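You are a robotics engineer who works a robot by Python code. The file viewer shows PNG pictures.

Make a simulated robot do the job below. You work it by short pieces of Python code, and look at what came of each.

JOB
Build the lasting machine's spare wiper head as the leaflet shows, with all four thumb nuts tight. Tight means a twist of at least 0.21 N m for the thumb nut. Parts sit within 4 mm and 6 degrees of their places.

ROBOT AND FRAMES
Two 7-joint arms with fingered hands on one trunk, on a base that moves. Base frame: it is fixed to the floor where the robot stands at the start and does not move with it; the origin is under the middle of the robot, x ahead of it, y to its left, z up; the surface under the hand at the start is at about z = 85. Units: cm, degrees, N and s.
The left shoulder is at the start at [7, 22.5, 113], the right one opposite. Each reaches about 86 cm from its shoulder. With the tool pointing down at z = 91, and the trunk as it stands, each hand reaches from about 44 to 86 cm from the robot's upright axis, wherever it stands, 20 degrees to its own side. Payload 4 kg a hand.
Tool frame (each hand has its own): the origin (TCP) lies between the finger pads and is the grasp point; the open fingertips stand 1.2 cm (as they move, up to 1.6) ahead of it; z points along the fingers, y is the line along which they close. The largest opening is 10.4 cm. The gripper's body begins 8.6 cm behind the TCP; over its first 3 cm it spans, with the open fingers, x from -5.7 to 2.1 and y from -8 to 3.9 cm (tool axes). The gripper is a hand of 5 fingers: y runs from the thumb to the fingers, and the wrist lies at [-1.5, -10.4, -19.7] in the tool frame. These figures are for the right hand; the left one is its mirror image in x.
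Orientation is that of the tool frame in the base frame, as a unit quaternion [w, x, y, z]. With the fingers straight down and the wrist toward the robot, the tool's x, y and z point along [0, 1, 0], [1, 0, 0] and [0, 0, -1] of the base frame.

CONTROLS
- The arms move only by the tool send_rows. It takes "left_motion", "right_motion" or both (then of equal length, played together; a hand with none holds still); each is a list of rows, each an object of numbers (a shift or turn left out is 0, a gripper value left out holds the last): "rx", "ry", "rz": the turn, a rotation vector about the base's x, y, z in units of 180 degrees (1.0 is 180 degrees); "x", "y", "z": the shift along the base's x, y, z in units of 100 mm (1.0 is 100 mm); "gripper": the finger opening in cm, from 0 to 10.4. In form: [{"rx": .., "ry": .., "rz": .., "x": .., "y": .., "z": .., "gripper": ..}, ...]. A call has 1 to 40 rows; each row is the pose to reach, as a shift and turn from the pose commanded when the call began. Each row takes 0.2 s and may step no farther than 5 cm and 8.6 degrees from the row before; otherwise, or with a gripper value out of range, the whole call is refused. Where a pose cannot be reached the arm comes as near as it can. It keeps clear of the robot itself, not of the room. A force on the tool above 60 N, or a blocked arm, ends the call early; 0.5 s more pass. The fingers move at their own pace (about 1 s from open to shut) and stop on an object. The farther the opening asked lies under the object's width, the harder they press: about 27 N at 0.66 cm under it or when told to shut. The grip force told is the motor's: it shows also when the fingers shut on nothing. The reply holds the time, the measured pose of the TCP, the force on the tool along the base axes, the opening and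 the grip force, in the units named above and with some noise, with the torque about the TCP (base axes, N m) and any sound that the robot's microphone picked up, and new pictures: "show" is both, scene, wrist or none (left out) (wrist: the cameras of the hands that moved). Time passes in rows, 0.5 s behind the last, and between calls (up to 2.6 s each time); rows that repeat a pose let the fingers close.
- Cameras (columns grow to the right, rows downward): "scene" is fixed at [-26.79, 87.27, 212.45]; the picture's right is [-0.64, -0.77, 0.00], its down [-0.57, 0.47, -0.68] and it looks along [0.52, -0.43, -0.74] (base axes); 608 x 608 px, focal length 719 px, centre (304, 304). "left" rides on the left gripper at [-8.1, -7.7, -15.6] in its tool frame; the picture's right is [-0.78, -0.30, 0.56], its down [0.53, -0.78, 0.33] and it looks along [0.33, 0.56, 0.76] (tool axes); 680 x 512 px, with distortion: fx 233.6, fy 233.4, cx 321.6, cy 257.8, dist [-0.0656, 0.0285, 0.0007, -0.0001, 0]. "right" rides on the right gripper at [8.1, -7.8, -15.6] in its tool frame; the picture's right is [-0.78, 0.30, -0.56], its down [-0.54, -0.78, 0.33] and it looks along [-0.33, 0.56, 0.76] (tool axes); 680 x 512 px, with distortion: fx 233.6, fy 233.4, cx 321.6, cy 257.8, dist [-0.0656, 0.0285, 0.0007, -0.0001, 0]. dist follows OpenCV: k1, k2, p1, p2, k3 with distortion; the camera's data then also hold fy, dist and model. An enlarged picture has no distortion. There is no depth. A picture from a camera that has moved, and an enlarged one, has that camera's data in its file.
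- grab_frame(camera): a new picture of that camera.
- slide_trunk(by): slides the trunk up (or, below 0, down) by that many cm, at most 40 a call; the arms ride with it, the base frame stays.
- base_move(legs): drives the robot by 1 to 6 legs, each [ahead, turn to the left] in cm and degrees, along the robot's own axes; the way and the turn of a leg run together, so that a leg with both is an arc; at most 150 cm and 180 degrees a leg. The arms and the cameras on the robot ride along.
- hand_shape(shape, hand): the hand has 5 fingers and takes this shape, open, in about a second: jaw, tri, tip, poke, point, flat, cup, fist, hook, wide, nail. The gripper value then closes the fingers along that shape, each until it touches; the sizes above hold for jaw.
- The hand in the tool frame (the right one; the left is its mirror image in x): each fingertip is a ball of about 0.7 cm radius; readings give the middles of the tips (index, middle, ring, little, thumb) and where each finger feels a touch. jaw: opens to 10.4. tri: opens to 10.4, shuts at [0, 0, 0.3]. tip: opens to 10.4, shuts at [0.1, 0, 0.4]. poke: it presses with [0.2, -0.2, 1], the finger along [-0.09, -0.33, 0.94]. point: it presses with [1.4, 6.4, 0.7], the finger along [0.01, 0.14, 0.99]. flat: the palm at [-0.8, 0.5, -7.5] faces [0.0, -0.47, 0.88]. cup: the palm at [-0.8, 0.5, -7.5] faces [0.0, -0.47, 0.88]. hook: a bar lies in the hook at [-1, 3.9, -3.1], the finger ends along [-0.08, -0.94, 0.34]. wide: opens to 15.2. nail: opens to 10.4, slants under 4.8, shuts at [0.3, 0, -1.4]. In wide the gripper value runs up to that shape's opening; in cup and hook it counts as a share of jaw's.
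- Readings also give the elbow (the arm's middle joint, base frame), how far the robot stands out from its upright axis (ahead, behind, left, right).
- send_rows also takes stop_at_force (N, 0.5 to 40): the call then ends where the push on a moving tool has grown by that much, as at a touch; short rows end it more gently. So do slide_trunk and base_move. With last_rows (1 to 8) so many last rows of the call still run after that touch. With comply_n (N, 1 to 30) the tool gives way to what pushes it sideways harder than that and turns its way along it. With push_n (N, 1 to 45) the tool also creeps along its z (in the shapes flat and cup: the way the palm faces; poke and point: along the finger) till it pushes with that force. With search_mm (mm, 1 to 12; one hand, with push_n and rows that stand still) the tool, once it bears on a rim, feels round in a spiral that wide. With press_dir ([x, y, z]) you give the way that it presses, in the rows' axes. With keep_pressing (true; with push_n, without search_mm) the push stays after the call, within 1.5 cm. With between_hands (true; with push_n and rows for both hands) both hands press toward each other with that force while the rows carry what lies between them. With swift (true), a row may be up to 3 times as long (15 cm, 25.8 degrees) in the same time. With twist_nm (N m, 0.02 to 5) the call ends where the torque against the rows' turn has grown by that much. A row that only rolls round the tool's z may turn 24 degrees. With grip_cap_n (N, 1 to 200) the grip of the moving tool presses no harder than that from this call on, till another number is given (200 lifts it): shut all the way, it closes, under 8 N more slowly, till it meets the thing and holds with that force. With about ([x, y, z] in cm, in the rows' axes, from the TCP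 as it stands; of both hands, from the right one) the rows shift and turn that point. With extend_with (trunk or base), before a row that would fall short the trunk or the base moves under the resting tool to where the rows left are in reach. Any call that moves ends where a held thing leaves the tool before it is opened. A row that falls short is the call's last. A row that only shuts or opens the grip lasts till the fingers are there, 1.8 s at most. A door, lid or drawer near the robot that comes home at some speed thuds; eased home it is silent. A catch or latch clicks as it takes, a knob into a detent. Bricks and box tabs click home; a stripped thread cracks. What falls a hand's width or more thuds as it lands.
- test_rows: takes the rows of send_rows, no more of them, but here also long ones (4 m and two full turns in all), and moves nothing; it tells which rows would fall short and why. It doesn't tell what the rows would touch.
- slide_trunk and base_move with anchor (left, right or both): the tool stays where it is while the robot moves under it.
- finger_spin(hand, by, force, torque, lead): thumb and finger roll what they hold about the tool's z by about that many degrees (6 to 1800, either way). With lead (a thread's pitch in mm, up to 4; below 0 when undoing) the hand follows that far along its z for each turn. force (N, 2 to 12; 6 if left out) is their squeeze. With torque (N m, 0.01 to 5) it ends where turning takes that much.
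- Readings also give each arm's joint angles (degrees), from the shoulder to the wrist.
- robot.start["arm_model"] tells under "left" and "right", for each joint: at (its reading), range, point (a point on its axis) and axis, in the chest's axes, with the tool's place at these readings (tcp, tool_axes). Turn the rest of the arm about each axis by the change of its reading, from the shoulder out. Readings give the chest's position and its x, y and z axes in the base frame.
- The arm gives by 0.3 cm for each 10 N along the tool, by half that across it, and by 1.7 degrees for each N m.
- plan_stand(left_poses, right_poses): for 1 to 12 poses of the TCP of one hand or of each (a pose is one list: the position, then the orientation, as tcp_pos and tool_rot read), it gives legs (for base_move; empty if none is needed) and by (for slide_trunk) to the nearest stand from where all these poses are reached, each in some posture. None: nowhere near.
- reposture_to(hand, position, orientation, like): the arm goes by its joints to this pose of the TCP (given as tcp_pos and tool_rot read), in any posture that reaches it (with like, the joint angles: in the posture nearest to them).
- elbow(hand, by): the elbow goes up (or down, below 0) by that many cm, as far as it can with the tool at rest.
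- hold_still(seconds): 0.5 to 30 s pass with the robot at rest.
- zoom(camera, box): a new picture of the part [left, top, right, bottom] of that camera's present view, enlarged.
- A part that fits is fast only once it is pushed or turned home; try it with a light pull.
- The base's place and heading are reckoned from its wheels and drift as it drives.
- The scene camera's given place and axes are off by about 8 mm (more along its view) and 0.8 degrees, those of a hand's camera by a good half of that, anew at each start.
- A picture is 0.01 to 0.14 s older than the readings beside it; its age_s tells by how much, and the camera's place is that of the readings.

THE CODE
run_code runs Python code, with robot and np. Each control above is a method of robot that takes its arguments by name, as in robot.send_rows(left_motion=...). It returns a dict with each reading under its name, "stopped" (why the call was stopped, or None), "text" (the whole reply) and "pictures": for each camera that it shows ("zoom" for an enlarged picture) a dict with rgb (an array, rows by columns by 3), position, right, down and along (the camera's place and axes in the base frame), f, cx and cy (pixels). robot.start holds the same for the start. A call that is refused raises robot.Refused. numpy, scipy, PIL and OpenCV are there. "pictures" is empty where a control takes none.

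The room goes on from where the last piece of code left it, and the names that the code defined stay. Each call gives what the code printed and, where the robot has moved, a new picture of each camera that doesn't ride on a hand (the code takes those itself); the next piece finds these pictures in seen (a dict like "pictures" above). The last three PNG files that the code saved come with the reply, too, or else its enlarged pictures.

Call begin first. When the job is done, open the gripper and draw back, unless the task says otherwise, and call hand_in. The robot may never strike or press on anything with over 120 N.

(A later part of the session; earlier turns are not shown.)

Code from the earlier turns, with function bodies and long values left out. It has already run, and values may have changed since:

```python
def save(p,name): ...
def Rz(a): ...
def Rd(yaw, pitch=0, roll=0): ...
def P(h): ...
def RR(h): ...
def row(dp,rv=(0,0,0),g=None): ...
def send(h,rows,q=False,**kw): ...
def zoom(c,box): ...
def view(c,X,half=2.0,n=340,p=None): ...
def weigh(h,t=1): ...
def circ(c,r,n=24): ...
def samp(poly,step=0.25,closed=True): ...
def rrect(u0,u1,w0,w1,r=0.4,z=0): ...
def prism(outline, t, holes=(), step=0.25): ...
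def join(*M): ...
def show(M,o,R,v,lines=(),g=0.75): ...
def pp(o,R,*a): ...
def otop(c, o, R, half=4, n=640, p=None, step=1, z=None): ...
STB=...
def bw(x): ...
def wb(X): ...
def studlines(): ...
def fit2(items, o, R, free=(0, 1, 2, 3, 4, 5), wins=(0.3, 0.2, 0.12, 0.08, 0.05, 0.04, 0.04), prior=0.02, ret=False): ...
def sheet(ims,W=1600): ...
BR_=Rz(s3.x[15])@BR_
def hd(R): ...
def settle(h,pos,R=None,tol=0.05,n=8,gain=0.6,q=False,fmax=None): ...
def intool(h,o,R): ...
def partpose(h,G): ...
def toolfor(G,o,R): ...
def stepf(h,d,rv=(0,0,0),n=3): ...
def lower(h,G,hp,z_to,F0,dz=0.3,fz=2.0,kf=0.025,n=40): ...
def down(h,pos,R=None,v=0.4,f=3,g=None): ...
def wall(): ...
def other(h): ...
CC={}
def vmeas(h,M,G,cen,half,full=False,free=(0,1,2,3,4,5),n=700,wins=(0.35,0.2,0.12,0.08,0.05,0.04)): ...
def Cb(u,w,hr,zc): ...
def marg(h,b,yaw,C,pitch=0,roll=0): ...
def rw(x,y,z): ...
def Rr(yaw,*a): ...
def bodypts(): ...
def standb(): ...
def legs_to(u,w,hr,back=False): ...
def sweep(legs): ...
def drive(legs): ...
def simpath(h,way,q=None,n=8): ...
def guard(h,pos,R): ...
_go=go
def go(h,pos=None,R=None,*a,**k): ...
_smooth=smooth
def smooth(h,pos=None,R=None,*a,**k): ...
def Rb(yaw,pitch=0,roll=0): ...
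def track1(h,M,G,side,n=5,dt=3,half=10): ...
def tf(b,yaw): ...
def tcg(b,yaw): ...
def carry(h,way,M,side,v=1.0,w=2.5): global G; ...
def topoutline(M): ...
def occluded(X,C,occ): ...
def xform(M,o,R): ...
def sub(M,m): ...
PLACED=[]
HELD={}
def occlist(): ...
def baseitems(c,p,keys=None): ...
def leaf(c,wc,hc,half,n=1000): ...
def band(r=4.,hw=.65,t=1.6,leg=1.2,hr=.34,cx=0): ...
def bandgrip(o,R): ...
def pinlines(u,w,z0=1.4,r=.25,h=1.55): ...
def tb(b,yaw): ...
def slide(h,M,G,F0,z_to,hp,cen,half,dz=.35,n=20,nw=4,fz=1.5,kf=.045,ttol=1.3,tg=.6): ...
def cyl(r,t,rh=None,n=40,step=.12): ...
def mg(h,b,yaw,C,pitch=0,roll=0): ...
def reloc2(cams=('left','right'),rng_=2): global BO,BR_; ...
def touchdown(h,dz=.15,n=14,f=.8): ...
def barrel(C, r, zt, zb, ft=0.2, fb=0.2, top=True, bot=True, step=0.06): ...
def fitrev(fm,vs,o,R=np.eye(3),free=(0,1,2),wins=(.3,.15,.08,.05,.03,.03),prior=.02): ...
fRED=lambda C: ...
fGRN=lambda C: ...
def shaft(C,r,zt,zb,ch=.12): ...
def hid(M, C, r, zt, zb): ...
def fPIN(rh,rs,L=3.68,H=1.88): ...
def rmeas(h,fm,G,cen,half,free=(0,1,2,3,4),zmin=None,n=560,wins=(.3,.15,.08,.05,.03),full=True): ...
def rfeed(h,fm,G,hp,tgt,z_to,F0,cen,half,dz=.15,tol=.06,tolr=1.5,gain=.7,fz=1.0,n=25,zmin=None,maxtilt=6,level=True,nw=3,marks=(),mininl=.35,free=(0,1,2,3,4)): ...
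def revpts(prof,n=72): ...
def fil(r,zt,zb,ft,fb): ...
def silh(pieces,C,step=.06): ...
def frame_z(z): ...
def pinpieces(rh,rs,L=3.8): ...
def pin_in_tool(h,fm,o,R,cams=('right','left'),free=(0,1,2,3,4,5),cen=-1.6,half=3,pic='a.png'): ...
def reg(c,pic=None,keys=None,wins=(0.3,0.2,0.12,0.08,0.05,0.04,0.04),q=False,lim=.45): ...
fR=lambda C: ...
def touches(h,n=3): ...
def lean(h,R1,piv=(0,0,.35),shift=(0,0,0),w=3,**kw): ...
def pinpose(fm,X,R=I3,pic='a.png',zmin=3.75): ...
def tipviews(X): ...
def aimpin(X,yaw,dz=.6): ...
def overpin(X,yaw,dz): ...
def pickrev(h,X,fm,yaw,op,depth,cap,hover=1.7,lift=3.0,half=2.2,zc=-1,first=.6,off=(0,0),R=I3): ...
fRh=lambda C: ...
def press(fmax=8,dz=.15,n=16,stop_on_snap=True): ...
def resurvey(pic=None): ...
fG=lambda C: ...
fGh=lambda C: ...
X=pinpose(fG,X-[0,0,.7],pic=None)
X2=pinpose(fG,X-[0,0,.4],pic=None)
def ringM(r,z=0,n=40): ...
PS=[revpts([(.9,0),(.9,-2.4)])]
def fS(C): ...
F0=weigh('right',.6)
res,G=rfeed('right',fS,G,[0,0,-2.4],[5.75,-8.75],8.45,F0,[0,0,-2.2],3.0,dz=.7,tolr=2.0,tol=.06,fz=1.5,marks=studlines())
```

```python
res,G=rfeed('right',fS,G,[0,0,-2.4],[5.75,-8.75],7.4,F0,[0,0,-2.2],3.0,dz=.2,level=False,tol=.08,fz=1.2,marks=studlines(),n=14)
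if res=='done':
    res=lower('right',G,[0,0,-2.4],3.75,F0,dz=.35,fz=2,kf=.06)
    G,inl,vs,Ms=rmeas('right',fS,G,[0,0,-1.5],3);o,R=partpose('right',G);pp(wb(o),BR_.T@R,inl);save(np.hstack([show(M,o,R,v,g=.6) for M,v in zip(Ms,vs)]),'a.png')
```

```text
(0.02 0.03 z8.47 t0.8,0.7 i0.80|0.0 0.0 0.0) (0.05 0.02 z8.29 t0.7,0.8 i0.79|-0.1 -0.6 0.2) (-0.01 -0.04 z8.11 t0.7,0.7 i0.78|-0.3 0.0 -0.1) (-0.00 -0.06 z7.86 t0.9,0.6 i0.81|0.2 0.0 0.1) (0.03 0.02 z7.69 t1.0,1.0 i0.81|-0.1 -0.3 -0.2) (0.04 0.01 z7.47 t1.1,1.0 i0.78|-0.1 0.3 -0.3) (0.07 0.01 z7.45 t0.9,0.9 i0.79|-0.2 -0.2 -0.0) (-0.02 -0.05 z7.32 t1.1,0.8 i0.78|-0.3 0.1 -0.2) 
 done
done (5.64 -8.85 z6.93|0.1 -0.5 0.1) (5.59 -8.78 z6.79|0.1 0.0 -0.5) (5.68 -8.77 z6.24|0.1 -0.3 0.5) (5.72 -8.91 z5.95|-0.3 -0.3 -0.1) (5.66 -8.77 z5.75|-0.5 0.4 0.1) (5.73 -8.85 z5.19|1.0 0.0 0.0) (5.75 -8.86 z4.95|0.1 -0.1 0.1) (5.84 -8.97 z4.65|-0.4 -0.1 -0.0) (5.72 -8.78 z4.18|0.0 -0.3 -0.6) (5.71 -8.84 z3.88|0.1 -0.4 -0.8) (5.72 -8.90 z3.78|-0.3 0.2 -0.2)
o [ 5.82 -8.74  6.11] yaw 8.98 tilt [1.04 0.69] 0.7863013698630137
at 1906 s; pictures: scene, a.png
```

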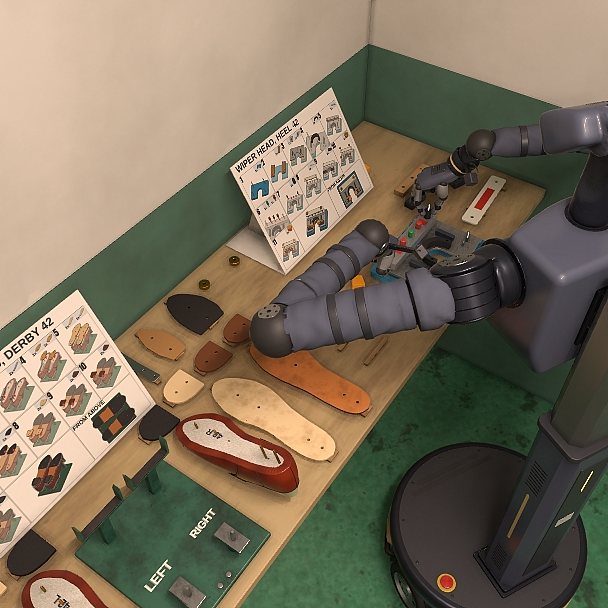

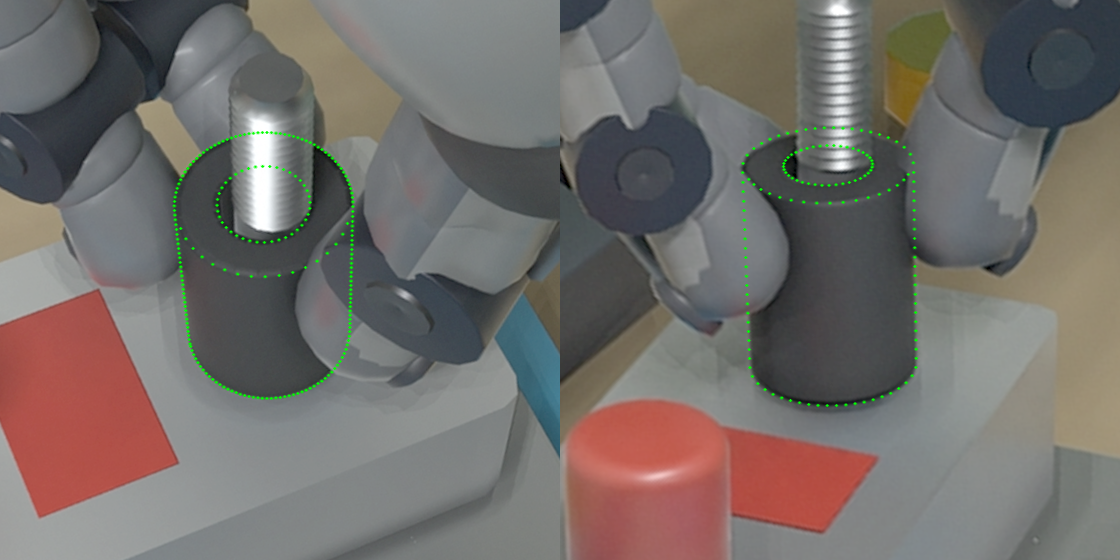

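```python
touchdown('right',dz=.1,f=1.2,n=4)
send('right',[row([0,0,0],g=2.9)]*4,q=True)
down('right',P('right')+[0,0,4.5],v=.7)
go('right',P('right')+[0,0,3],fine=False)
go('left',bw([3,32,10]),Rb(-70),fine=False)
go('right',bw([16,8,13]),Rb(10),fine=False)
go('right',bw([18,12.1,7]),Rb(10),g=3.1,fine=False)
G=pickrev('right',bw([18,12.1,.42]),fS,10,3.1,.4,6,off=(0,.05),lift=1.5,first=.8)
```

```text
touch after 2 [0.5 0.  1.8] [ 5.9  -8.83  5.67]
R t1912 p [ 60.73 -26.64  97.29] yaw 40.4 z [-0.017 -0.014 -1.   ] F [0.2, 0.5, -0.1] T [0.0, 0.02, 0.0] gap 2.68 gf 0.2 stop: None
R t1912 p [ 60.86 -26.69 100.32] yaw 40.5 z [-0.016 -0.017 -1.   ] F [0.1, 0.9, -0.4] T [0.01, 0.0, 0.02] gap 2.68 gf 0.0 stop: None
L t1914 p [46.8  11.63 97.14] yaw -54.4 z [ 0.004  0.001 -1.   ] F [-0.1, -0.1, -0.3] T [0.01, 0.06, 0.0] gap 0.0 gf 0.0 stop: None
R t1916 p [ 65.98  -7.48 100.03] yaw 25.7 z [ 0.001 -0.003 -1.   ] F [-0.3, 0.3, 1.2] T [-0.06, 0.02, -0.01] gap 2.68 gf 0.1 stop: None
R t1917 p [66.57 -3.5  94.26] yaw 25.8 z [ 0.001  0.002 -1.   ] F [0.4, 0.2, 0.7] T [0.0, 0.02, -0.02] gap 2.84 gf 0.0 stop: None
R t1918 p [66.87 -3.27 90.62] yaw 25.8 z [ 0.001  0.002 -1.   ] F [-0.2, -0.4, 0.2] T [-0.03, -0.04, 0.01] gap 2.84 gf 0.0 stop: None
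seen [17.97 12.16  0.42] 0.93 in tool [ 0.13 -0.13  3.04]
seen [18.06 12.18  0.42] 0.87 in tool [0.06 0.09 1.87]
R t1923 p [66.67 -3.18 86.94] yaw 25.8 z [ 0.001  0.002 -1.   ] F [-0.5, 0.1, -0.2] T [-0.02, 0.0, 0.03] gap 2.84 gf 0.0 stop: None
seen [18.03 12.17  0.42] 0.76 in tool [-0.04  0.08 -0.64]
seen [17.98 12.32  0.42] 0.68 in tool [ 0.16  0.07 -0.42]
seen [18.04 12.25  0.42] 0.79 in tool [-0.    0.21 -0.26]
seen [17.99 12.29  0.42] 0.77 in tool [-0.05 -0.15 -0.4 ]
gap 0.72 gf 6.2 [0] touch [0.62 0.76 0.4 ] normal [-0.65 -0.76  0.04] [1] touch [-0.58  1.02  0.4 ] normal [ 0.64 -0.75  0.14] [4] touch [-0.04 -0.57  0.29] normal [-0.18  0.97 -0.16]
gap 0.72 gf 5.7 [0] touch [0.62 0.82 0.36] normal [-0.72 -0.69 -0.06] [1] touch [-0.6   1.03  0.38] normal [ 0.63 -0.77  0.08] [4] touch [ 0.01 -0.58  0.29] normal [-0.08  0.99 -0.15]
at 1932 s; pictures: scene, a.png
```

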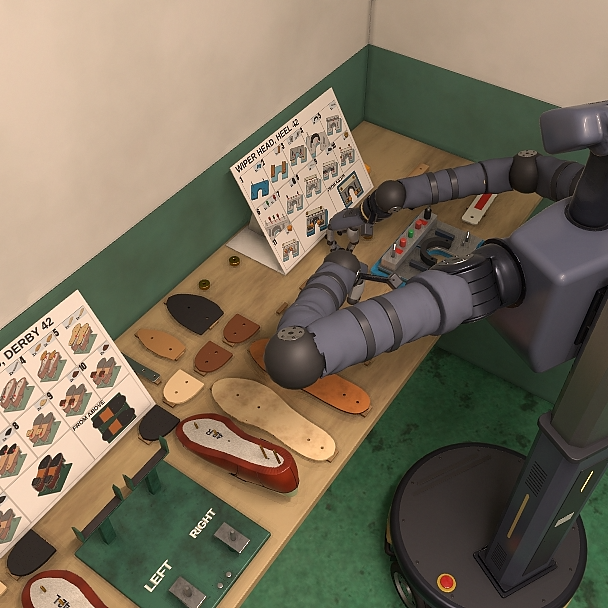

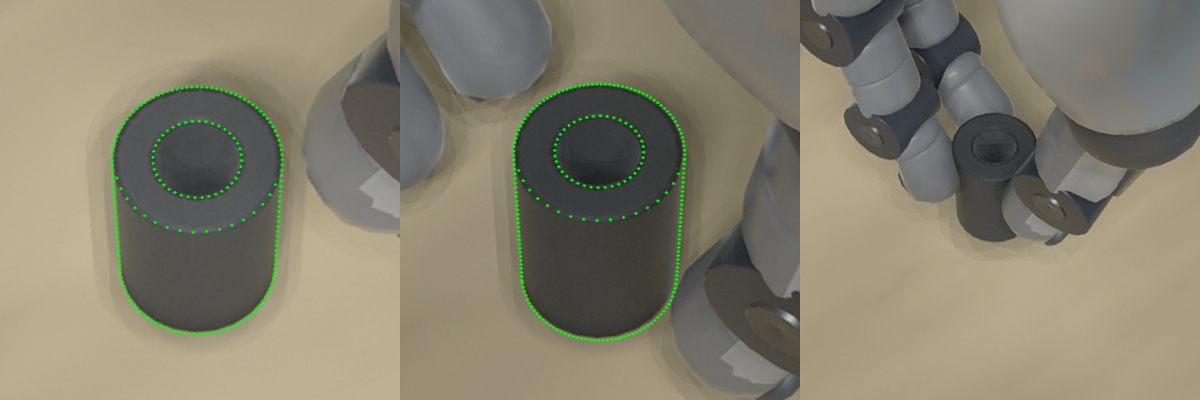

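```python
G=(np.array([0,.28,-.4]),G[1])
smooth('right',bw([16.5,11,12.5]),Rb(15),v=1.5,q=True)
smooth('right',bw([5.5,8.65,12.3]),Rb(25),v=1.5,w=4,q=True)
go('left',bw([4,29,8]),Rb(-80),fine=False)
CC.clear();F0=weigh('right',.6)
res,G=rfeed('right',fS,G,[0,0,-2.4],[5.75,8.75],8.45,F0,[0,0,-2.2],3.0,dz=.7,tolr=2.5,tol=.06,fz=1.5,marks=studlines())
```

```text
L t1938 p [48.81  9.18 95.21] yaw -64.0 z [ 0.  0. -1.] F [0.7, -0.5, 0.3] T [0.0, 0.05, 0.01] gap 0.0 gf 0.0 stop: None
mean F [0.03, -0.12, -0.01] T [-0.05, 0.01, -0.03] gap 0.71 touch [[0.53, 0.78, 0.29], [-0.69, 0.9, 0.45], None, None, [0.0, -0.67, 0.32]]
(-0.11 -0.08 z10.34 t-1.7,1.2 i0.74|0.0 0.0 0.0) (-0.01 -0.03 z10.31 t-1.6,1.2 i0.74|0.2 -0.3 -0.2) (-0.00 -0.03 z9.67 t-2.2,1.3 i0.72|-0.1 0.2 -0.2) (-0.03 0.02 z9.60 t-0.8,0.0 i0.73|-0.1 0.3 0.0) (0.02 0.03 z8.88 t0.3,0.4 i0.73|-0.4 -0.2 -0.1) (-0.05 -0.02 z8.46 t0.1,0.4 i0.73|0.1 0.3 -0.5) 
 done
at 1942 s; pictures: scene, a.png
```

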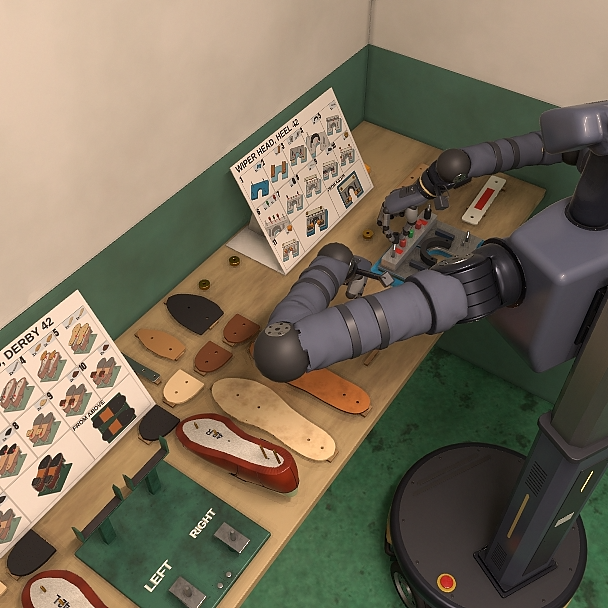

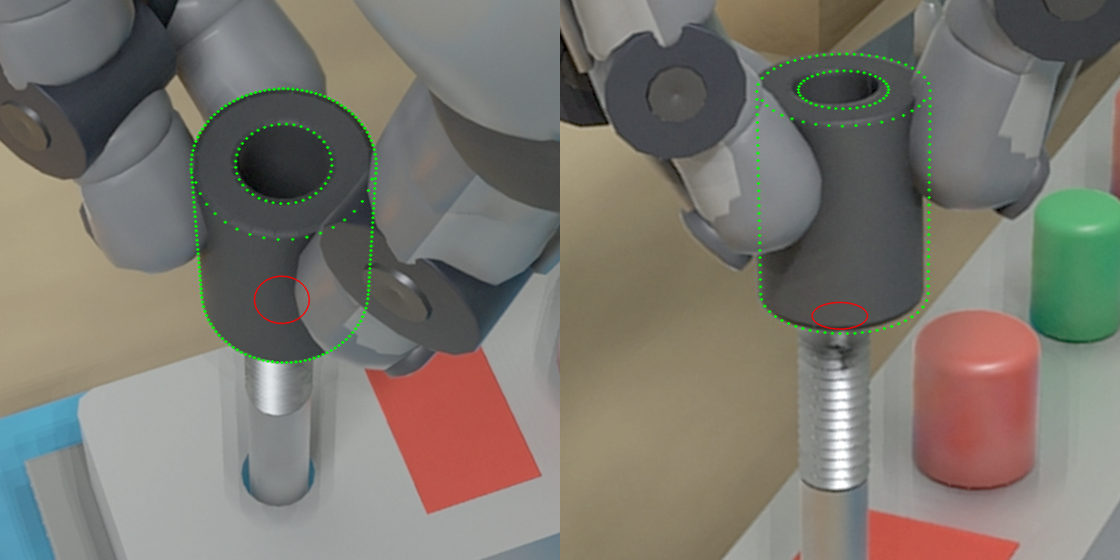

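```python
res,G=rfeed('right',fS,G,[0,0,-2.4],[5.78,8.75],7.4,F0,[0,0,-2.2],3.0,dz=.2,level=False,tol=.08,fz=1.2,marks=studlines(),n=14)
assert res=='done'
res=lower('right',G,[0,0,-2.4],3.75,F0,dz=.35,fz=2,kf=.06)
G,inl,vs,Ms=rmeas('right',fS,G,[0,0,-1.5],3);o,R=partpose('right',G);pp(wb(o),BR_.T@R,inl)
assert wb(o)[2]<6.35
touchdown('right',dz=.1,f=1.2,n=4)
send('right',[row([0,0,0],g=2.9)]*4,q=True)
down('right',P('right')+[0,0,4.5],v=.7)
go('right',P('right')+[0,0,3],fine=False)
go('right',bw([6,-14,14]),Rb(20),fine=False)
go('left',bw([5,20,12]),Rb(-70),fine=False)
for s in(1,-1): pinpose(fS,bw([5.75,8.75*s,6.02]),pic=None,zmin=0)
MST=prism(rrect(-2.2,2.2,-11,11,.6),.5,[(0,8.75,.47),(0,-8.75,.47)])
go('right',bw([3,-22,12]),Rb(0),fine=False);print(wall())
save(otop('right',bw([-2,-29,-.7]),BR_,half=14,n=980,z=[-2,-29,0]),'a.png')
```

```text
(-0.08 -0.02 z8.46 t0.2,0.4 i0.75|0.0 0.0 0.0) (-0.07 -0.02 z8.47 t0.2,0.4 i0.72|-0.1 0.2 0.3) (0.06 -0.02 z8.26 t-0.0,0.6 i0.72|0.2 0.3 -0.2) (0.06 0.02 z8.09 t0.3,0.5 i0.74|-0.1 0.2 0.0) (0.04 0.03 z7.83 t0.1,0.4 i0.73|-0.4 0.2 0.1) (-0.02 0.01 z7.66 t-0.1,0.6 i0.74|0.1 0.3 -0.3) (-0.05 -0.03 z7.54 t-0.1,0.1 i0.74|0.3 0.5 -0.1) (0.02 0.04 z7.37 t2.1,-0.9 i0.71|0.0 0.2 -0.1) 
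 done
done (5.70 8.88 z7.00|-0.0 0.3 -0.2) (5.71 8.70 z6.56|-1.0 1.1 0.4) (5.64 8.71 z6.35|-0.1 0.2 0.1) (5.61 8.88 z5.93|-0.1 0.4 -0.2) (5.73 8.72 z5.56|0.0 0.4 -0.4) (5.68 8.76 z5.13|-0.2 0.5 -0.2) (5.64 8.85 z4.92|-0.7 0.1 0.0) (5.68 8.64 z4.65|-0.0 0.3 -0.1) (5.55 8.85 z4.14|0.1 0.3 0.3) (5.70 8.86 z3.77|0.3 0.1 -0.3)
o [5.94 8.78 6.07] yaw -0.84 tilt [ 1.49 -0.26] 0.6578947368421053
touch after 3 [-0.2  0.1  1.7] [5.51 8.74 5.64]
R t1962 p [ 55.76 -10.04  97.13] yaw 40.8 z [-0.028  0.011 -1.   ] F [0.1, 0.2, 1.1] T [-0.02, -0.02, -0.01] gap 2.92 gf 0.1 stop: None
R t1963 p [ 55.79  -9.86 100.23] yaw 40.8 z [-0.032  0.008 -0.999] F [0.7, -0.7, 0.3] T [-0.03, 0.01, 0.01] gap 2.94 gf 0.0 stop: None
R t1966 p [ 62.35 -31.63 101.04] yaw 35.6 z [ 0.002 -0.001 -1.   ] F [0.6, -0.5, -0.1] T [0.0, 0.0, -0.03] gap 2.94 gf 0.1 stop: None
L t1967 p [51.83  0.91 99.24] yaw -54.5 z [-0.006 -0.002 -1.   ] F [-1.2, -0.3, 0.6] T [0.03, -0.02, -0.02] gap 0.0 gf 0.0 stop: None
top [5.77 8.88 6.  ] tilt [-0.4  0.6] 0.87
top [ 5.74 -8.72  6.01] tilt [-0.6 -0.1] 0.85
R t1968 p [ 61.64 -40.06  99.12] yaw 16.3 z [-0.003  0.002 -1.   ] F [-0.1, 0.5, 0.4] T [0.0, 0.0, -0.03] gap 2.94 gf 0.1 stop: None
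(np.float64(13.7), np.float64(20.9))
at 1968 s; pictures: scene, a.png
```

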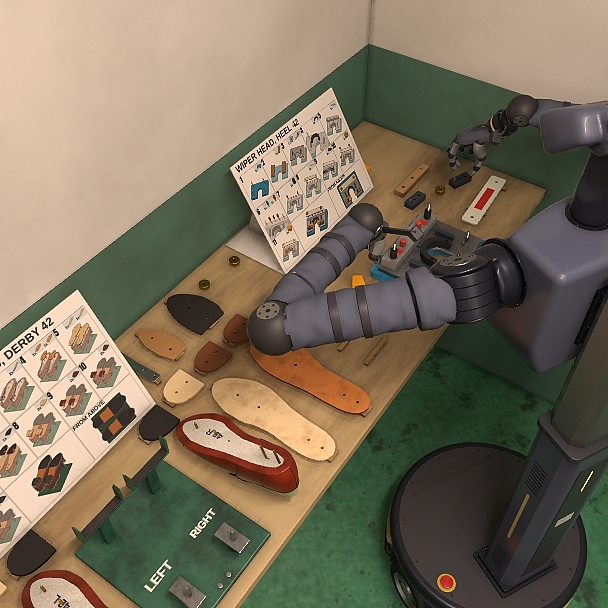

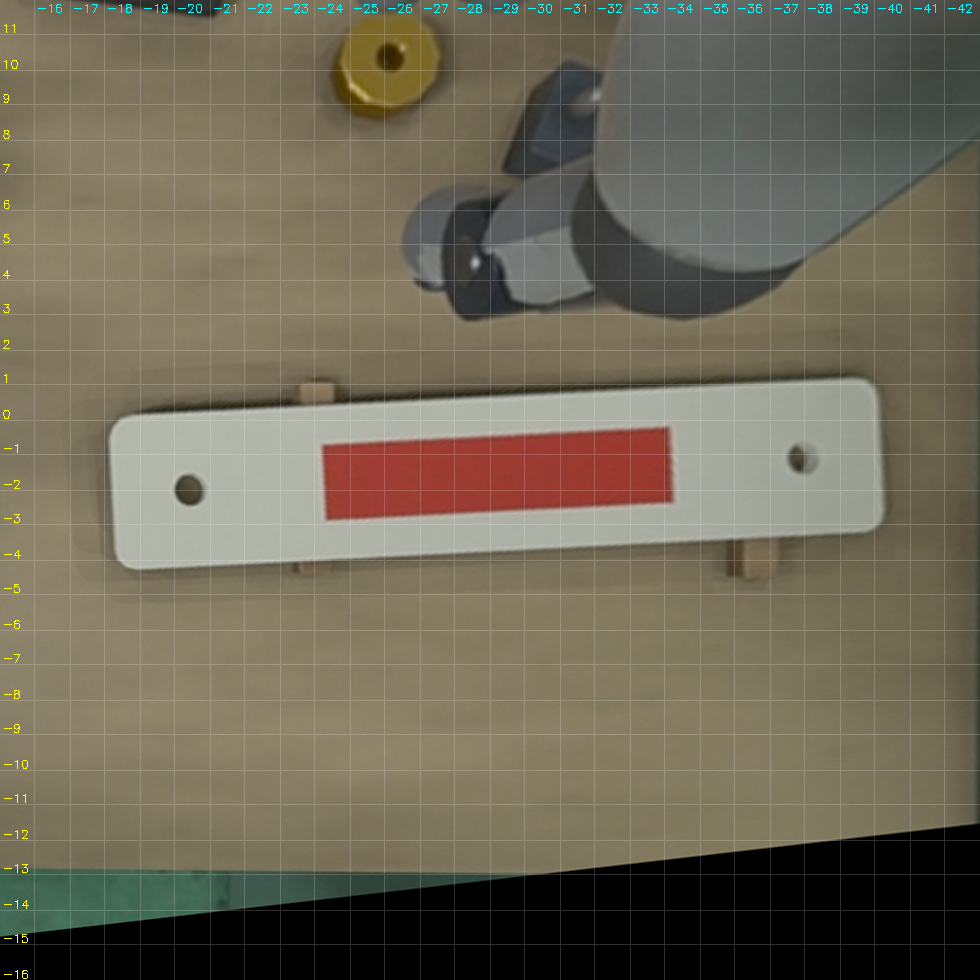

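```python
vs=[view(c,bw([-1.55,-29.2,-.9]),12.5,780) for c in('right','left')]
for t in(.4,.5,.6):
  for hw in(2.15,2.2):
    M=prism(rrect(-hw,hw,-11,11,.6),t,[(0,8.75,.45),(0,-8.75,.45)]);o,R,inl=fit2([(M,vs[0])],bw([-1.55,-29.2,-.7]),BR_@Rz(2.9),free=(0,1,2,5),wins=(.3,.15,.08,.05,.03));print(t,hw,end=' ');pp(wb(o),BR_.T@R,round(inl,2))
v=view('left',bw([-1.9,-19,-.9]),3.5,780)
MST=prism(rrect(-2.2,2.2,-11,11,.6),.5,[(0,8.75,.45),(0,-8.75,.45)]);oST,RST,inl=fit2([(MST,vs[0])],bw([-1.55,-29.2,-.7]),BR_@Rz(2.9),free=(0,1,5))
save(np.hstack([show(MST,oST,RST,vs[0]),show(MST,oST,RST,v)]),'a.png')
print(simpath('right',[(bw([-1.55,-29.2,6]),Rb(3)),(bw([-1.55,-29.2,-.9]),Rb(3))]))
```

```text
0.4 2.15 o [ -1.6  -29.2   -0.68] yaw 2.93 tilt [0. 0.] 0.76
0.4 2.2 o [ -1.55 -29.17  -0.6 ] yaw 2.93 tilt [0. 0.] 0.83
0.5 2.15 o [ -1.6  -29.2   -0.68] yaw 2.93 tilt [0. 0.] 0.77
0.5 2.2 o [ -1.55 -29.17  -0.6 ] yaw 2.93 tilt [0. 0.] 0.86
0.6 2.15 o [ -1.6  -29.2   -0.68] yaw 2.93 tilt [0. 0.] 0.79
0.6 2.2 o [ -1.55 -29.17  -0.6 ] yaw 2.93 tilt [0. 0.] 0.86
[(np.float64(12.8), np.float64(0.0), 45, 118, array([ 69.,  61., -80.,  94.,  78., -45.,   2.])), (np.float64(12.9), np.float64(0.0), 51, 115, array([ 63.,  58., -83.,  88.,  76., -37.,  -0.]))]
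at 1968 s; pictures: a.png
```

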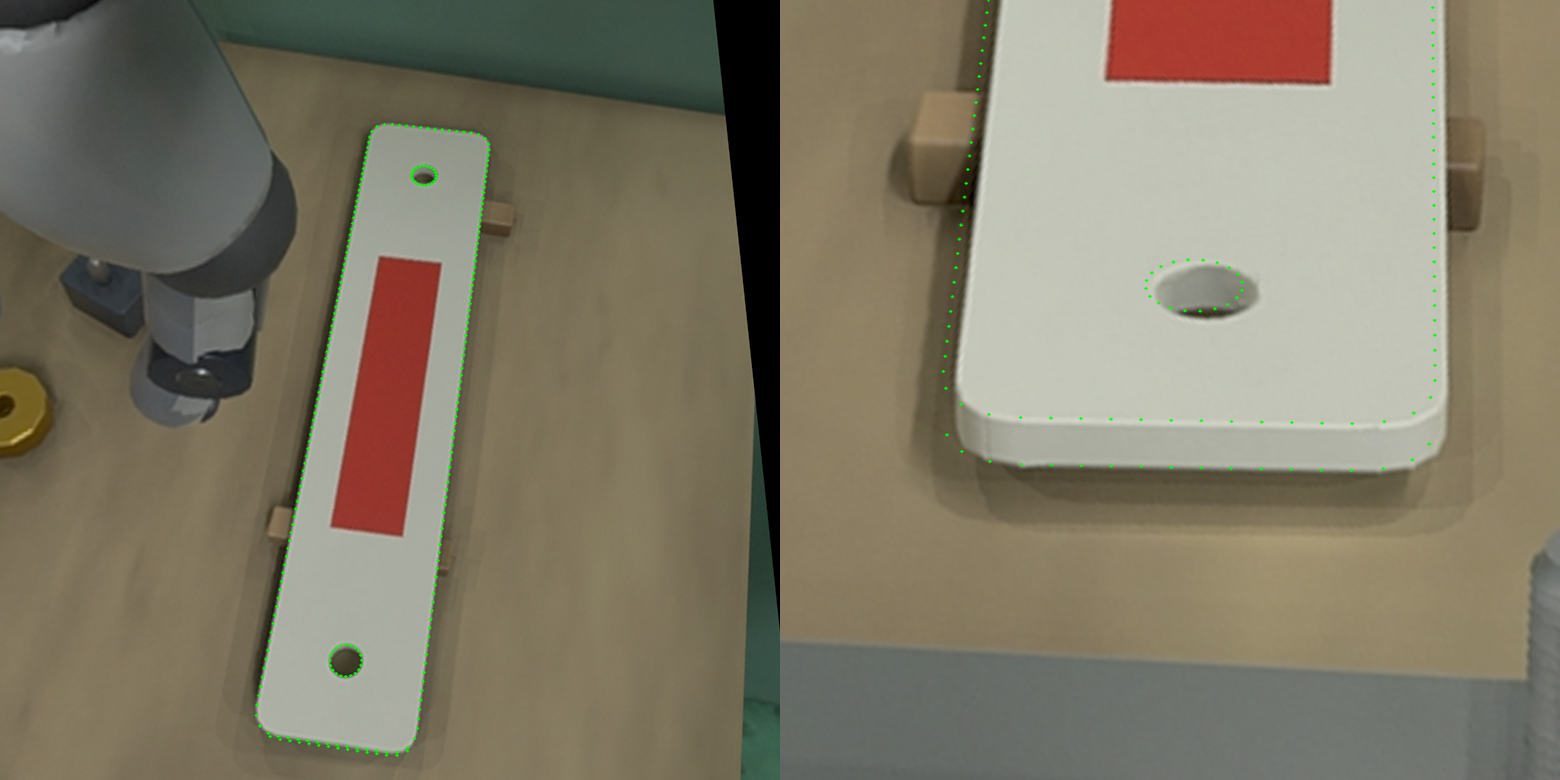

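```python
Rg=Rd(hd(RST));gp=oST.copy()
go('right',gp+[0,0,5],Rg,g=5.7,fine=False)
down('right',gp+[0,0,1.8],Rg,v=.6)
def lookpart(h,M,o,R,half,cen=(0,0,0),free=(0,1,5),wins=(.3,.15,.08,.05,.03)):
    v=view(h,o+R@np.array(cen,float),half,760);o,R,inl=fit2([(M,v)],o,R,free=free,wins=wins);pp(wb(o),BR_.T@R,round(inl,2),'in tool',(RR(h).T@(o-P(h))).round(2));return o,R,v
oST,RST,v=lookpart('right',MST,oST,RST,12);Rg=Rd(hd(RST))
settle('right',oST+[0,0,1.4],Rg,tol=.07,n=5,gain=.8,q=True)
down('right',oST+[0,0,.15],Rg,v=.3,f=2.5)
touchdown('right',dz=.12,f=1.3,n=5);stepf('right',[0,0,.1])
oST,RST,v=lookpart('right',MST,oST,RST,12)
send('right',[row([0,0,0],g=0)]*2,grip_cap_n=9,q=True);touches('right',2)
oST,RST,v=lookpart('right',MST,oST,RST,12);G=intool('right',oST,RST)
send('right',[row([0,0,0.2*i]) for i in range(1,7)],q=True)
weigh('right',2);touches('right',2)
o,R,v=lookpart('right',MST,*partpose('right',G),12,free=(0,1,2,3,4,5));G=intool('right',o,R);save(show(MST,o,R,v),'a.png');print(wall())
```

```text
R t1969 p [ 59.17 -48.26  91.55] yaw 18.3 z [-0.006 -0.001 -1.   ] F [-0.3, -0.5, 0.2] T [-0.01, 0.0, -0.01] gap 5.59 gf 0.1 stop: None
R t1971 p [ 59.27 -48.17  88.12] yaw 18.8 z [ 0.003  0.    -1.   ] F [-0.2, 0.0, 0.3] T [-0.01, -0.03, 0.02] gap 5.59 gf 0.1 stop: None
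o [ -1.74 -29.19  -0.7 ] yaw 2.82 tilt [0. 0.] 0.61 in tool [-0.08 -0.34  1.66]
R t1974 p [ 59.11 -48.29  86.55] yaw 18.7 z [ 0.003  0.    -1.   ] F [-0.3, -0.1, -0.5] T [0.01, 0.03, -0.01] gap 5.59 gf 0.1 stop: None
touch after 5 [ 0.1 -0.2  2.2] [ -1.42 -29.36  -0.94]
o [ -1.67 -29.27  -0.7 ] yaw 2.92 tilt [0. 0.] 0.68 in tool [-0.03 -0.   -0.2 ]
gap 3.77 gf 9.3 [0] touch [0.95 1.97 0.42] normal [ 0.02 -0.99  0.15] [1] touch [-0.84  2.    0.42] normal [-0.08 -1.   -0.01] [4] touch [ 0.1  -2.5   0.42] normal [0.14 0.98 0.17]
o [ -1.8  -29.26  -0.7 ] yaw 3.20 tilt [0. 0.] 0.63 in tool [-0.01 -0.16 -0.22]
mean F [0.14, -0.03, -1.19] T [-0.05, -0.02, -0.02] gap 3.73 touch [[0.95, 1.98, 0.38], [-0.89, 2.04, 0.48], None, None, [-0.04, -2.46, 0.29]]
gap 3.73 gf 8.8 [0] touch [0.87 2.   0.41] normal [ 0.02 -1.    0.02] [1] touch [-0.92  2.    0.42] normal [-0.13 -0.99  0.05] [4] touch [ 0.01 -2.41  0.3 ] normal [-0.02  0.99  0.12]
o [ -1.73 -29.22   0.41] yaw 3.23 tilt [-0.62 -0.62] 0.68 in tool [-0.01 -0.11 -0.16]
(np.float64(13.4), np.float64(13.3))
at 1986 s; pictures: scene, a.png
```

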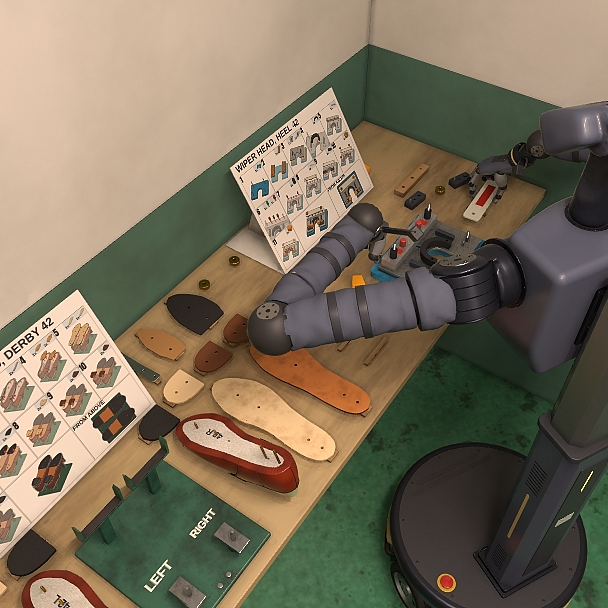

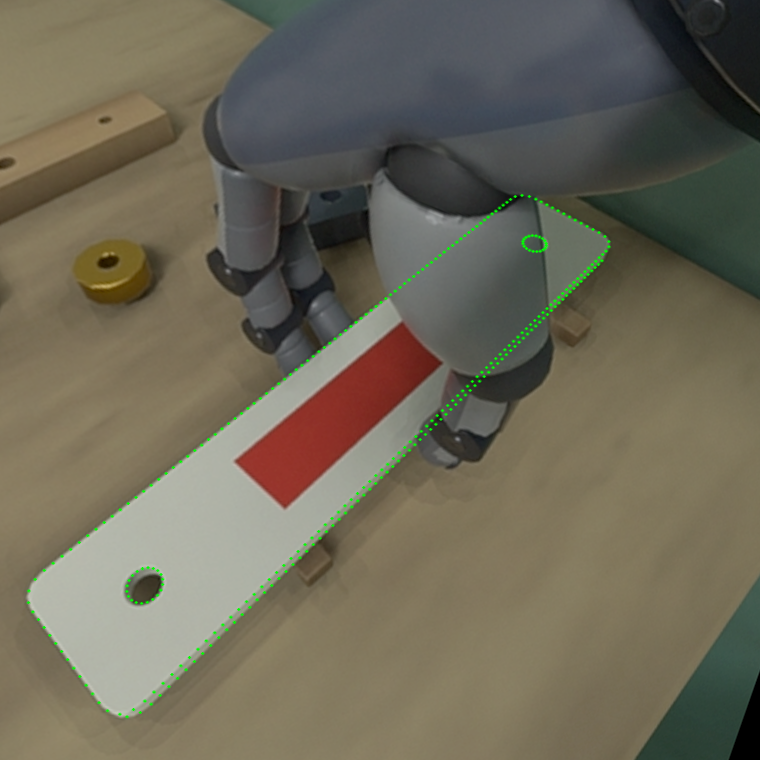

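```python
import inspect
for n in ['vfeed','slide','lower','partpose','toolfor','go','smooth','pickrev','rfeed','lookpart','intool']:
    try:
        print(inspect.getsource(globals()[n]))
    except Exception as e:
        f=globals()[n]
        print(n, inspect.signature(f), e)
print(G)
print(wb(P('right')), wb(P('left')))
```

```text
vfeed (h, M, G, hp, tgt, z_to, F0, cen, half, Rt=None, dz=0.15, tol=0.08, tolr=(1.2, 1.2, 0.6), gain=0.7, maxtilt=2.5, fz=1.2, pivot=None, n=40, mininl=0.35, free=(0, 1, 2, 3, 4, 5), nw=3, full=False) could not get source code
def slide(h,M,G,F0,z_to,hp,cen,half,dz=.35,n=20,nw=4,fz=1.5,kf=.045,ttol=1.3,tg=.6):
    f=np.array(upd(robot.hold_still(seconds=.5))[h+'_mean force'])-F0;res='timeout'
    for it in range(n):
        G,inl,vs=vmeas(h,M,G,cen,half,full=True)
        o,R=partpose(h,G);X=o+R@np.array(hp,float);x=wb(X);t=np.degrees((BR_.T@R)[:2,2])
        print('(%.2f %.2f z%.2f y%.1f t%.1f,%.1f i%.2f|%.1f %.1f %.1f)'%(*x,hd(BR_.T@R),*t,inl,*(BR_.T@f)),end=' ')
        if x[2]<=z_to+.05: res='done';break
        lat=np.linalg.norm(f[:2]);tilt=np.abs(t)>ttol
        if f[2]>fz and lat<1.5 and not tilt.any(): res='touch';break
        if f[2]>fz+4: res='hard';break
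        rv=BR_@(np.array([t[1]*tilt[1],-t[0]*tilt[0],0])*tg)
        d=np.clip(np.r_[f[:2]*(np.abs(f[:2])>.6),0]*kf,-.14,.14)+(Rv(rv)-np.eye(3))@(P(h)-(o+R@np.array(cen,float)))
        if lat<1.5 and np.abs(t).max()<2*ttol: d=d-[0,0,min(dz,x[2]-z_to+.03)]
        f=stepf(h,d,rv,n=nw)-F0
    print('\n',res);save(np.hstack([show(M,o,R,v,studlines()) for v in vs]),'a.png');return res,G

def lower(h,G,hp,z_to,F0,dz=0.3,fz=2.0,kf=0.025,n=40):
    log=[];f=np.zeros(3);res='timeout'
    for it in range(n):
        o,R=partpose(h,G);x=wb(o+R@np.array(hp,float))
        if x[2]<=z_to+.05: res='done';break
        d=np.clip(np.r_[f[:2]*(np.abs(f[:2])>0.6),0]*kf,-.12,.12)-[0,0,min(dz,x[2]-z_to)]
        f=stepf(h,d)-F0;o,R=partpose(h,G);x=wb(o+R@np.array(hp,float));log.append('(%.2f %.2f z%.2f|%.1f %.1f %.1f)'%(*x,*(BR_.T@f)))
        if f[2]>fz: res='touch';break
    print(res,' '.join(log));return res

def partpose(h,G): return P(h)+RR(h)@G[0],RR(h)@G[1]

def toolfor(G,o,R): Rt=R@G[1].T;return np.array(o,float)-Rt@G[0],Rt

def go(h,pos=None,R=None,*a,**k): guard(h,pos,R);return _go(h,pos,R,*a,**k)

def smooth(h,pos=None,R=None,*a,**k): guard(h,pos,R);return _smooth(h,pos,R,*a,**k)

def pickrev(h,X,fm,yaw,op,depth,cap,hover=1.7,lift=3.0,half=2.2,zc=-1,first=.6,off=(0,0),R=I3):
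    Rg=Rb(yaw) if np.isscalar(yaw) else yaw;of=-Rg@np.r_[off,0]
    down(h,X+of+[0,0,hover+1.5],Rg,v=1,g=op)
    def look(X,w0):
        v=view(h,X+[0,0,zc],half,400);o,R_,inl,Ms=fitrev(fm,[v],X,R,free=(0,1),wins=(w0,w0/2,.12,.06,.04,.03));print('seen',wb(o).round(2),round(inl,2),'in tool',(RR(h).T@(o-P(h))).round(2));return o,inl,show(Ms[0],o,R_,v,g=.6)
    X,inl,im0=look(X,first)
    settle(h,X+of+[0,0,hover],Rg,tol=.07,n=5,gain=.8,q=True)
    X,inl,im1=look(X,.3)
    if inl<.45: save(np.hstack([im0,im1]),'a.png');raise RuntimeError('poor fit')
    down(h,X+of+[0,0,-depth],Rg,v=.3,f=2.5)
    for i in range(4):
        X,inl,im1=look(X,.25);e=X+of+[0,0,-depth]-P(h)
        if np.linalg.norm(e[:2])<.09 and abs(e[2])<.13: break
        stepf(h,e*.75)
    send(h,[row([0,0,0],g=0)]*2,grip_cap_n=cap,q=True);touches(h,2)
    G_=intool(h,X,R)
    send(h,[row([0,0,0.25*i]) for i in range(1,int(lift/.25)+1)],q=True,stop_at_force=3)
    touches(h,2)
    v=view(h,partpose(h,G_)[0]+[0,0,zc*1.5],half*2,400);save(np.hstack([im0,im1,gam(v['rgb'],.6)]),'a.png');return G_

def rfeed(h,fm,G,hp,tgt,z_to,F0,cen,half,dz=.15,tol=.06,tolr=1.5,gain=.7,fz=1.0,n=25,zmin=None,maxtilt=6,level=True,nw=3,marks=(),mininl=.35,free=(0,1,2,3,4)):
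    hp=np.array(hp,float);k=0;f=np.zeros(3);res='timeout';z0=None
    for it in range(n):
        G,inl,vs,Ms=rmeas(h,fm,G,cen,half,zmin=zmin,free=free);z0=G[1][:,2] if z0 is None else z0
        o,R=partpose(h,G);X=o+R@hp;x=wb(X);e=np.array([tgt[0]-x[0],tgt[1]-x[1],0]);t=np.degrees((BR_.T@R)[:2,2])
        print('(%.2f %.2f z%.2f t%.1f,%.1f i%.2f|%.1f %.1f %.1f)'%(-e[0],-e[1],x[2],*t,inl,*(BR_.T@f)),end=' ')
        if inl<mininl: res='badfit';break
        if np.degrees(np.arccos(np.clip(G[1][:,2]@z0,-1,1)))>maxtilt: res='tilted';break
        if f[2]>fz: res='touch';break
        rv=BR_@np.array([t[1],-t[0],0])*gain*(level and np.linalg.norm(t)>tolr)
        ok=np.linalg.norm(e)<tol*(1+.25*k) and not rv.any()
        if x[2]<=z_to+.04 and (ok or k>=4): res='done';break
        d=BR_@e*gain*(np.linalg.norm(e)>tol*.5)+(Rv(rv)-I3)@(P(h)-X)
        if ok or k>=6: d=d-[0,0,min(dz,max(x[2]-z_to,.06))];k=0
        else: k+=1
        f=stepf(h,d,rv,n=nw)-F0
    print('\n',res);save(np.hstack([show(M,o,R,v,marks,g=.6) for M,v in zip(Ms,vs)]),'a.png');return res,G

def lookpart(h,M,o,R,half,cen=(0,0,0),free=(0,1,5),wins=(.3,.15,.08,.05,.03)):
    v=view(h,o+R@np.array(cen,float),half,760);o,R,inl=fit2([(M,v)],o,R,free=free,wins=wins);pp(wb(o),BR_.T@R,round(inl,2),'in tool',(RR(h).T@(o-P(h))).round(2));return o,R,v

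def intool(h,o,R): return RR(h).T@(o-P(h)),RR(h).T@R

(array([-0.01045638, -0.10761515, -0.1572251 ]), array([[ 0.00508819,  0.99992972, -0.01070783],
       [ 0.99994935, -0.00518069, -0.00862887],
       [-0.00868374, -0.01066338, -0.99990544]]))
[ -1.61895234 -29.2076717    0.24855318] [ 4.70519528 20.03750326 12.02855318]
at 1986 s; pictures: none, as the robot has not moved
```

```python
h='right'
HELD['right']=(MST,(0,-.5))
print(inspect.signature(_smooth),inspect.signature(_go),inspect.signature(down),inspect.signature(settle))
smooth(h,P(h)+[0,0,11.0],RR(h))
touches(h,2)
o,R=partpose(h,G)
o,R,v=lookpart(h,MST,o,R,13,free=(0,1,2,3,4,5))
save(show(MST,o,R,v),'a.png')
```

```text
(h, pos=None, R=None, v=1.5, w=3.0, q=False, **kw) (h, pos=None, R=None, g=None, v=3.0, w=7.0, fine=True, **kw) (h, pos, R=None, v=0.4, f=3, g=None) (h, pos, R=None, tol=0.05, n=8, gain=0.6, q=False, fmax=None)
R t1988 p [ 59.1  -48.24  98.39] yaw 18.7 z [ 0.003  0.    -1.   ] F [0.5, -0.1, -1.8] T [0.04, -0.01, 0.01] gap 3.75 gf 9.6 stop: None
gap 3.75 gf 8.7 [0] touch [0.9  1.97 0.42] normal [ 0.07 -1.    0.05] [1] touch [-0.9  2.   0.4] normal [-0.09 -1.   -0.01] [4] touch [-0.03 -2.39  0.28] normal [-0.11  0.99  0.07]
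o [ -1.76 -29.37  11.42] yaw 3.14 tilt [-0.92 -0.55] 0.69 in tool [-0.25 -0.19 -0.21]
at 1989 s; pictures: scene, a.png
```

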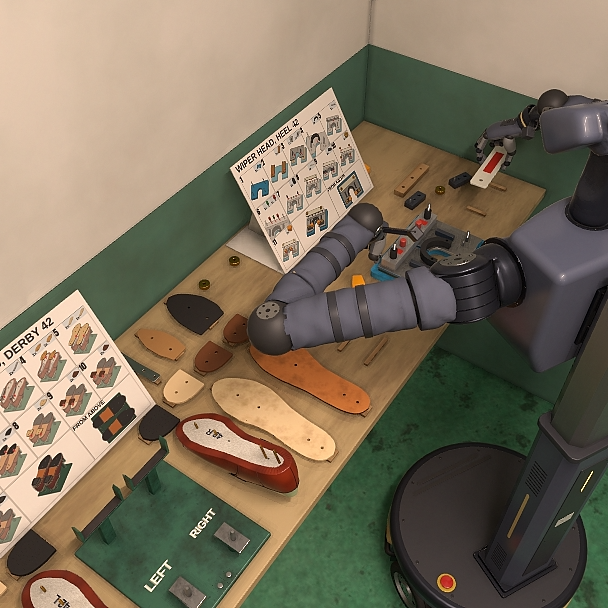

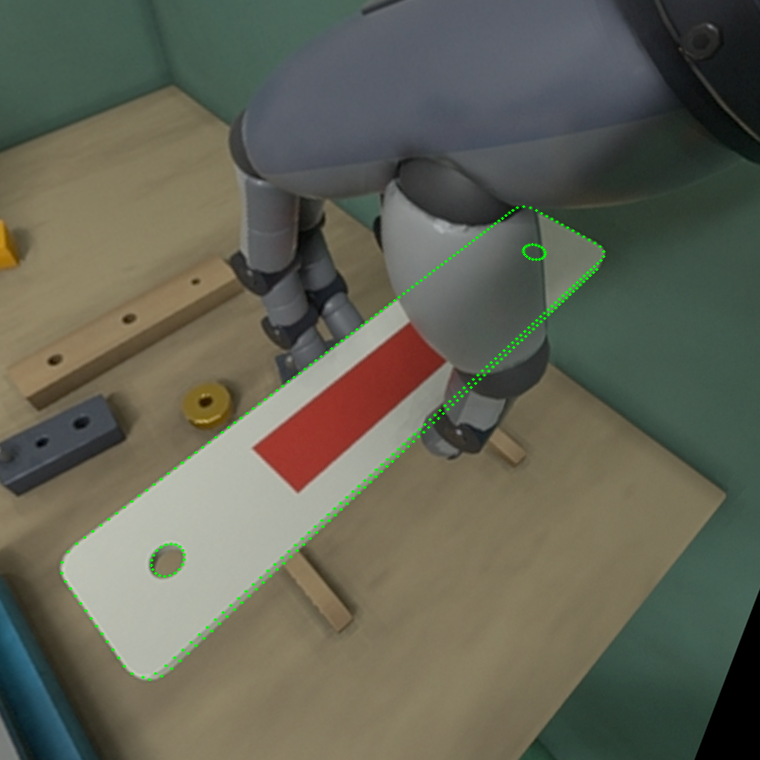

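```python
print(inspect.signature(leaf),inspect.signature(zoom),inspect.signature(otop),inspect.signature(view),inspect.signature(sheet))
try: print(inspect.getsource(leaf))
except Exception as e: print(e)
z=robot.zoom(camera='scene',box=[265,175,375,285])['pictures']['zoom']
save(z['rgb'],'a.png')
```

```text
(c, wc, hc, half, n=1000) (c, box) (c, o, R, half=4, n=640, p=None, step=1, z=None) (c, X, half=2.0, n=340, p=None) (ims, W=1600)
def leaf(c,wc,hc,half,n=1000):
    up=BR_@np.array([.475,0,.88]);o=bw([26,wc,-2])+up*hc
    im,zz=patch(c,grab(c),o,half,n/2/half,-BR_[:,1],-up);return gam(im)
at 1989 s; pictures: a.png
```

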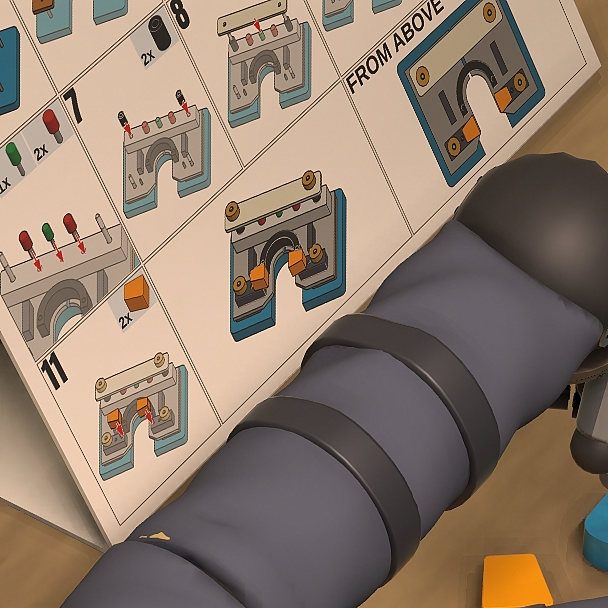

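```python
pos,Rt=toolfor(G,bw([5.75,0,11.3]),BR_)
print(wb(pos),hd(BR_.T@Rt))
smooth(h,pos,Rt)
touches(h,2)
CC.clear()
G2,inl,vs=vmeas(h,MST,G,(0,0,0),13,full=True)
o,R=partpose(h,G2);pp(wb(o),BR_.T@R,inl)
save(np.hstack([show(MST,o,R,v,studlines()) for v in vs]),'a.png')
```

```text
[ 5.8562976   0.00822157 11.1417492 ] 89.7084504750748
R t1996 p [ 58.35 -18.24  98.28] yaw 15.5 z [-0.005 -0.006 -1.   ] F [-0.3, 0.8, -1.4] T [-0.02, -0.01, -0.03] gap 3.75 gf 8.9 stop: None
gap 3.73 gf 8.8 [0] touch [0.94 2.03 0.36] normal [ 0.17 -0.98 -0.12] [1] touch [-0.82  1.92  0.31] normal [ 0.09 -1.   -0.05] [4] touch [ 0.16 -2.38  0.28] normal [-0.08  1.    0.05]
o [ 5.55 -0.02 11.47] yaw -1.16 tilt [1.13 1.21] 0.4880239520958084
at 1997 s; pictures: scene, a.png
```

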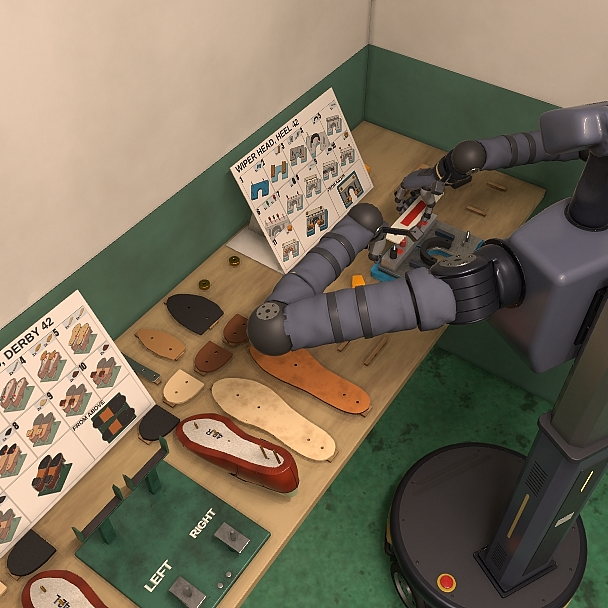

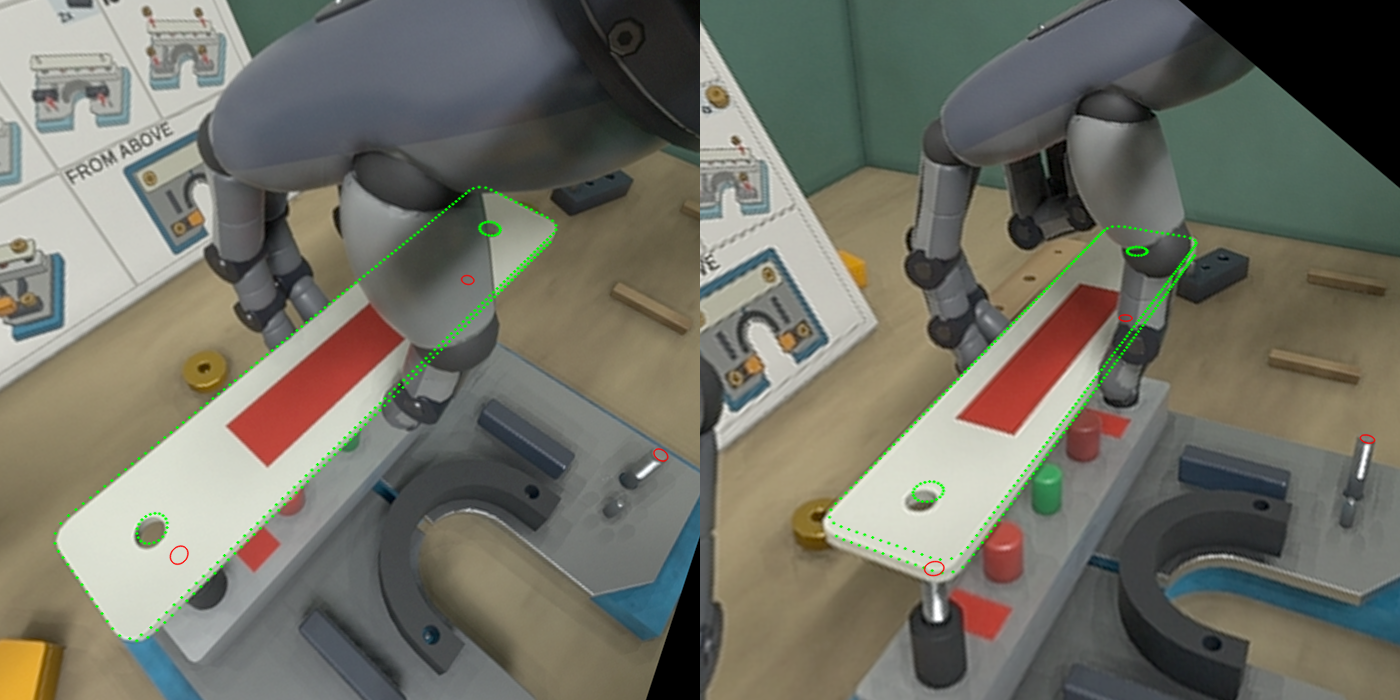

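```python
print(CC)
o,R=partpose(h,G)
vs=[view(c,o,13,700) for c in ('right','left')]
save(np.hstack([show(MST,o,R,v,studlines()) for v in vs]),'b.png')
```

```text
{'right': ((array([[ 0.99999613, -0.00278372,  0.        ],
       [ 0.00278372,  0.99999613,  0.        ],
       [ 0.        ,  0.        ,  1.        ]]), array([-0.01214876, -0.05911771, -0.0711023 ])), array([ 58.35, -18.25,  98.27])), 'left': ((array([[ 0.99999842,  0.00177773,  0.        ],
       [-0.00177773,  0.99999842,  0.        ],
       [ 0.        ,  0.        ,  1.        ]]), array([0.02069852, 0.17189904, 0.06514126])), array([51.81,  0.79, 99.19]))}
at 1997 s; pictures: b.png
```

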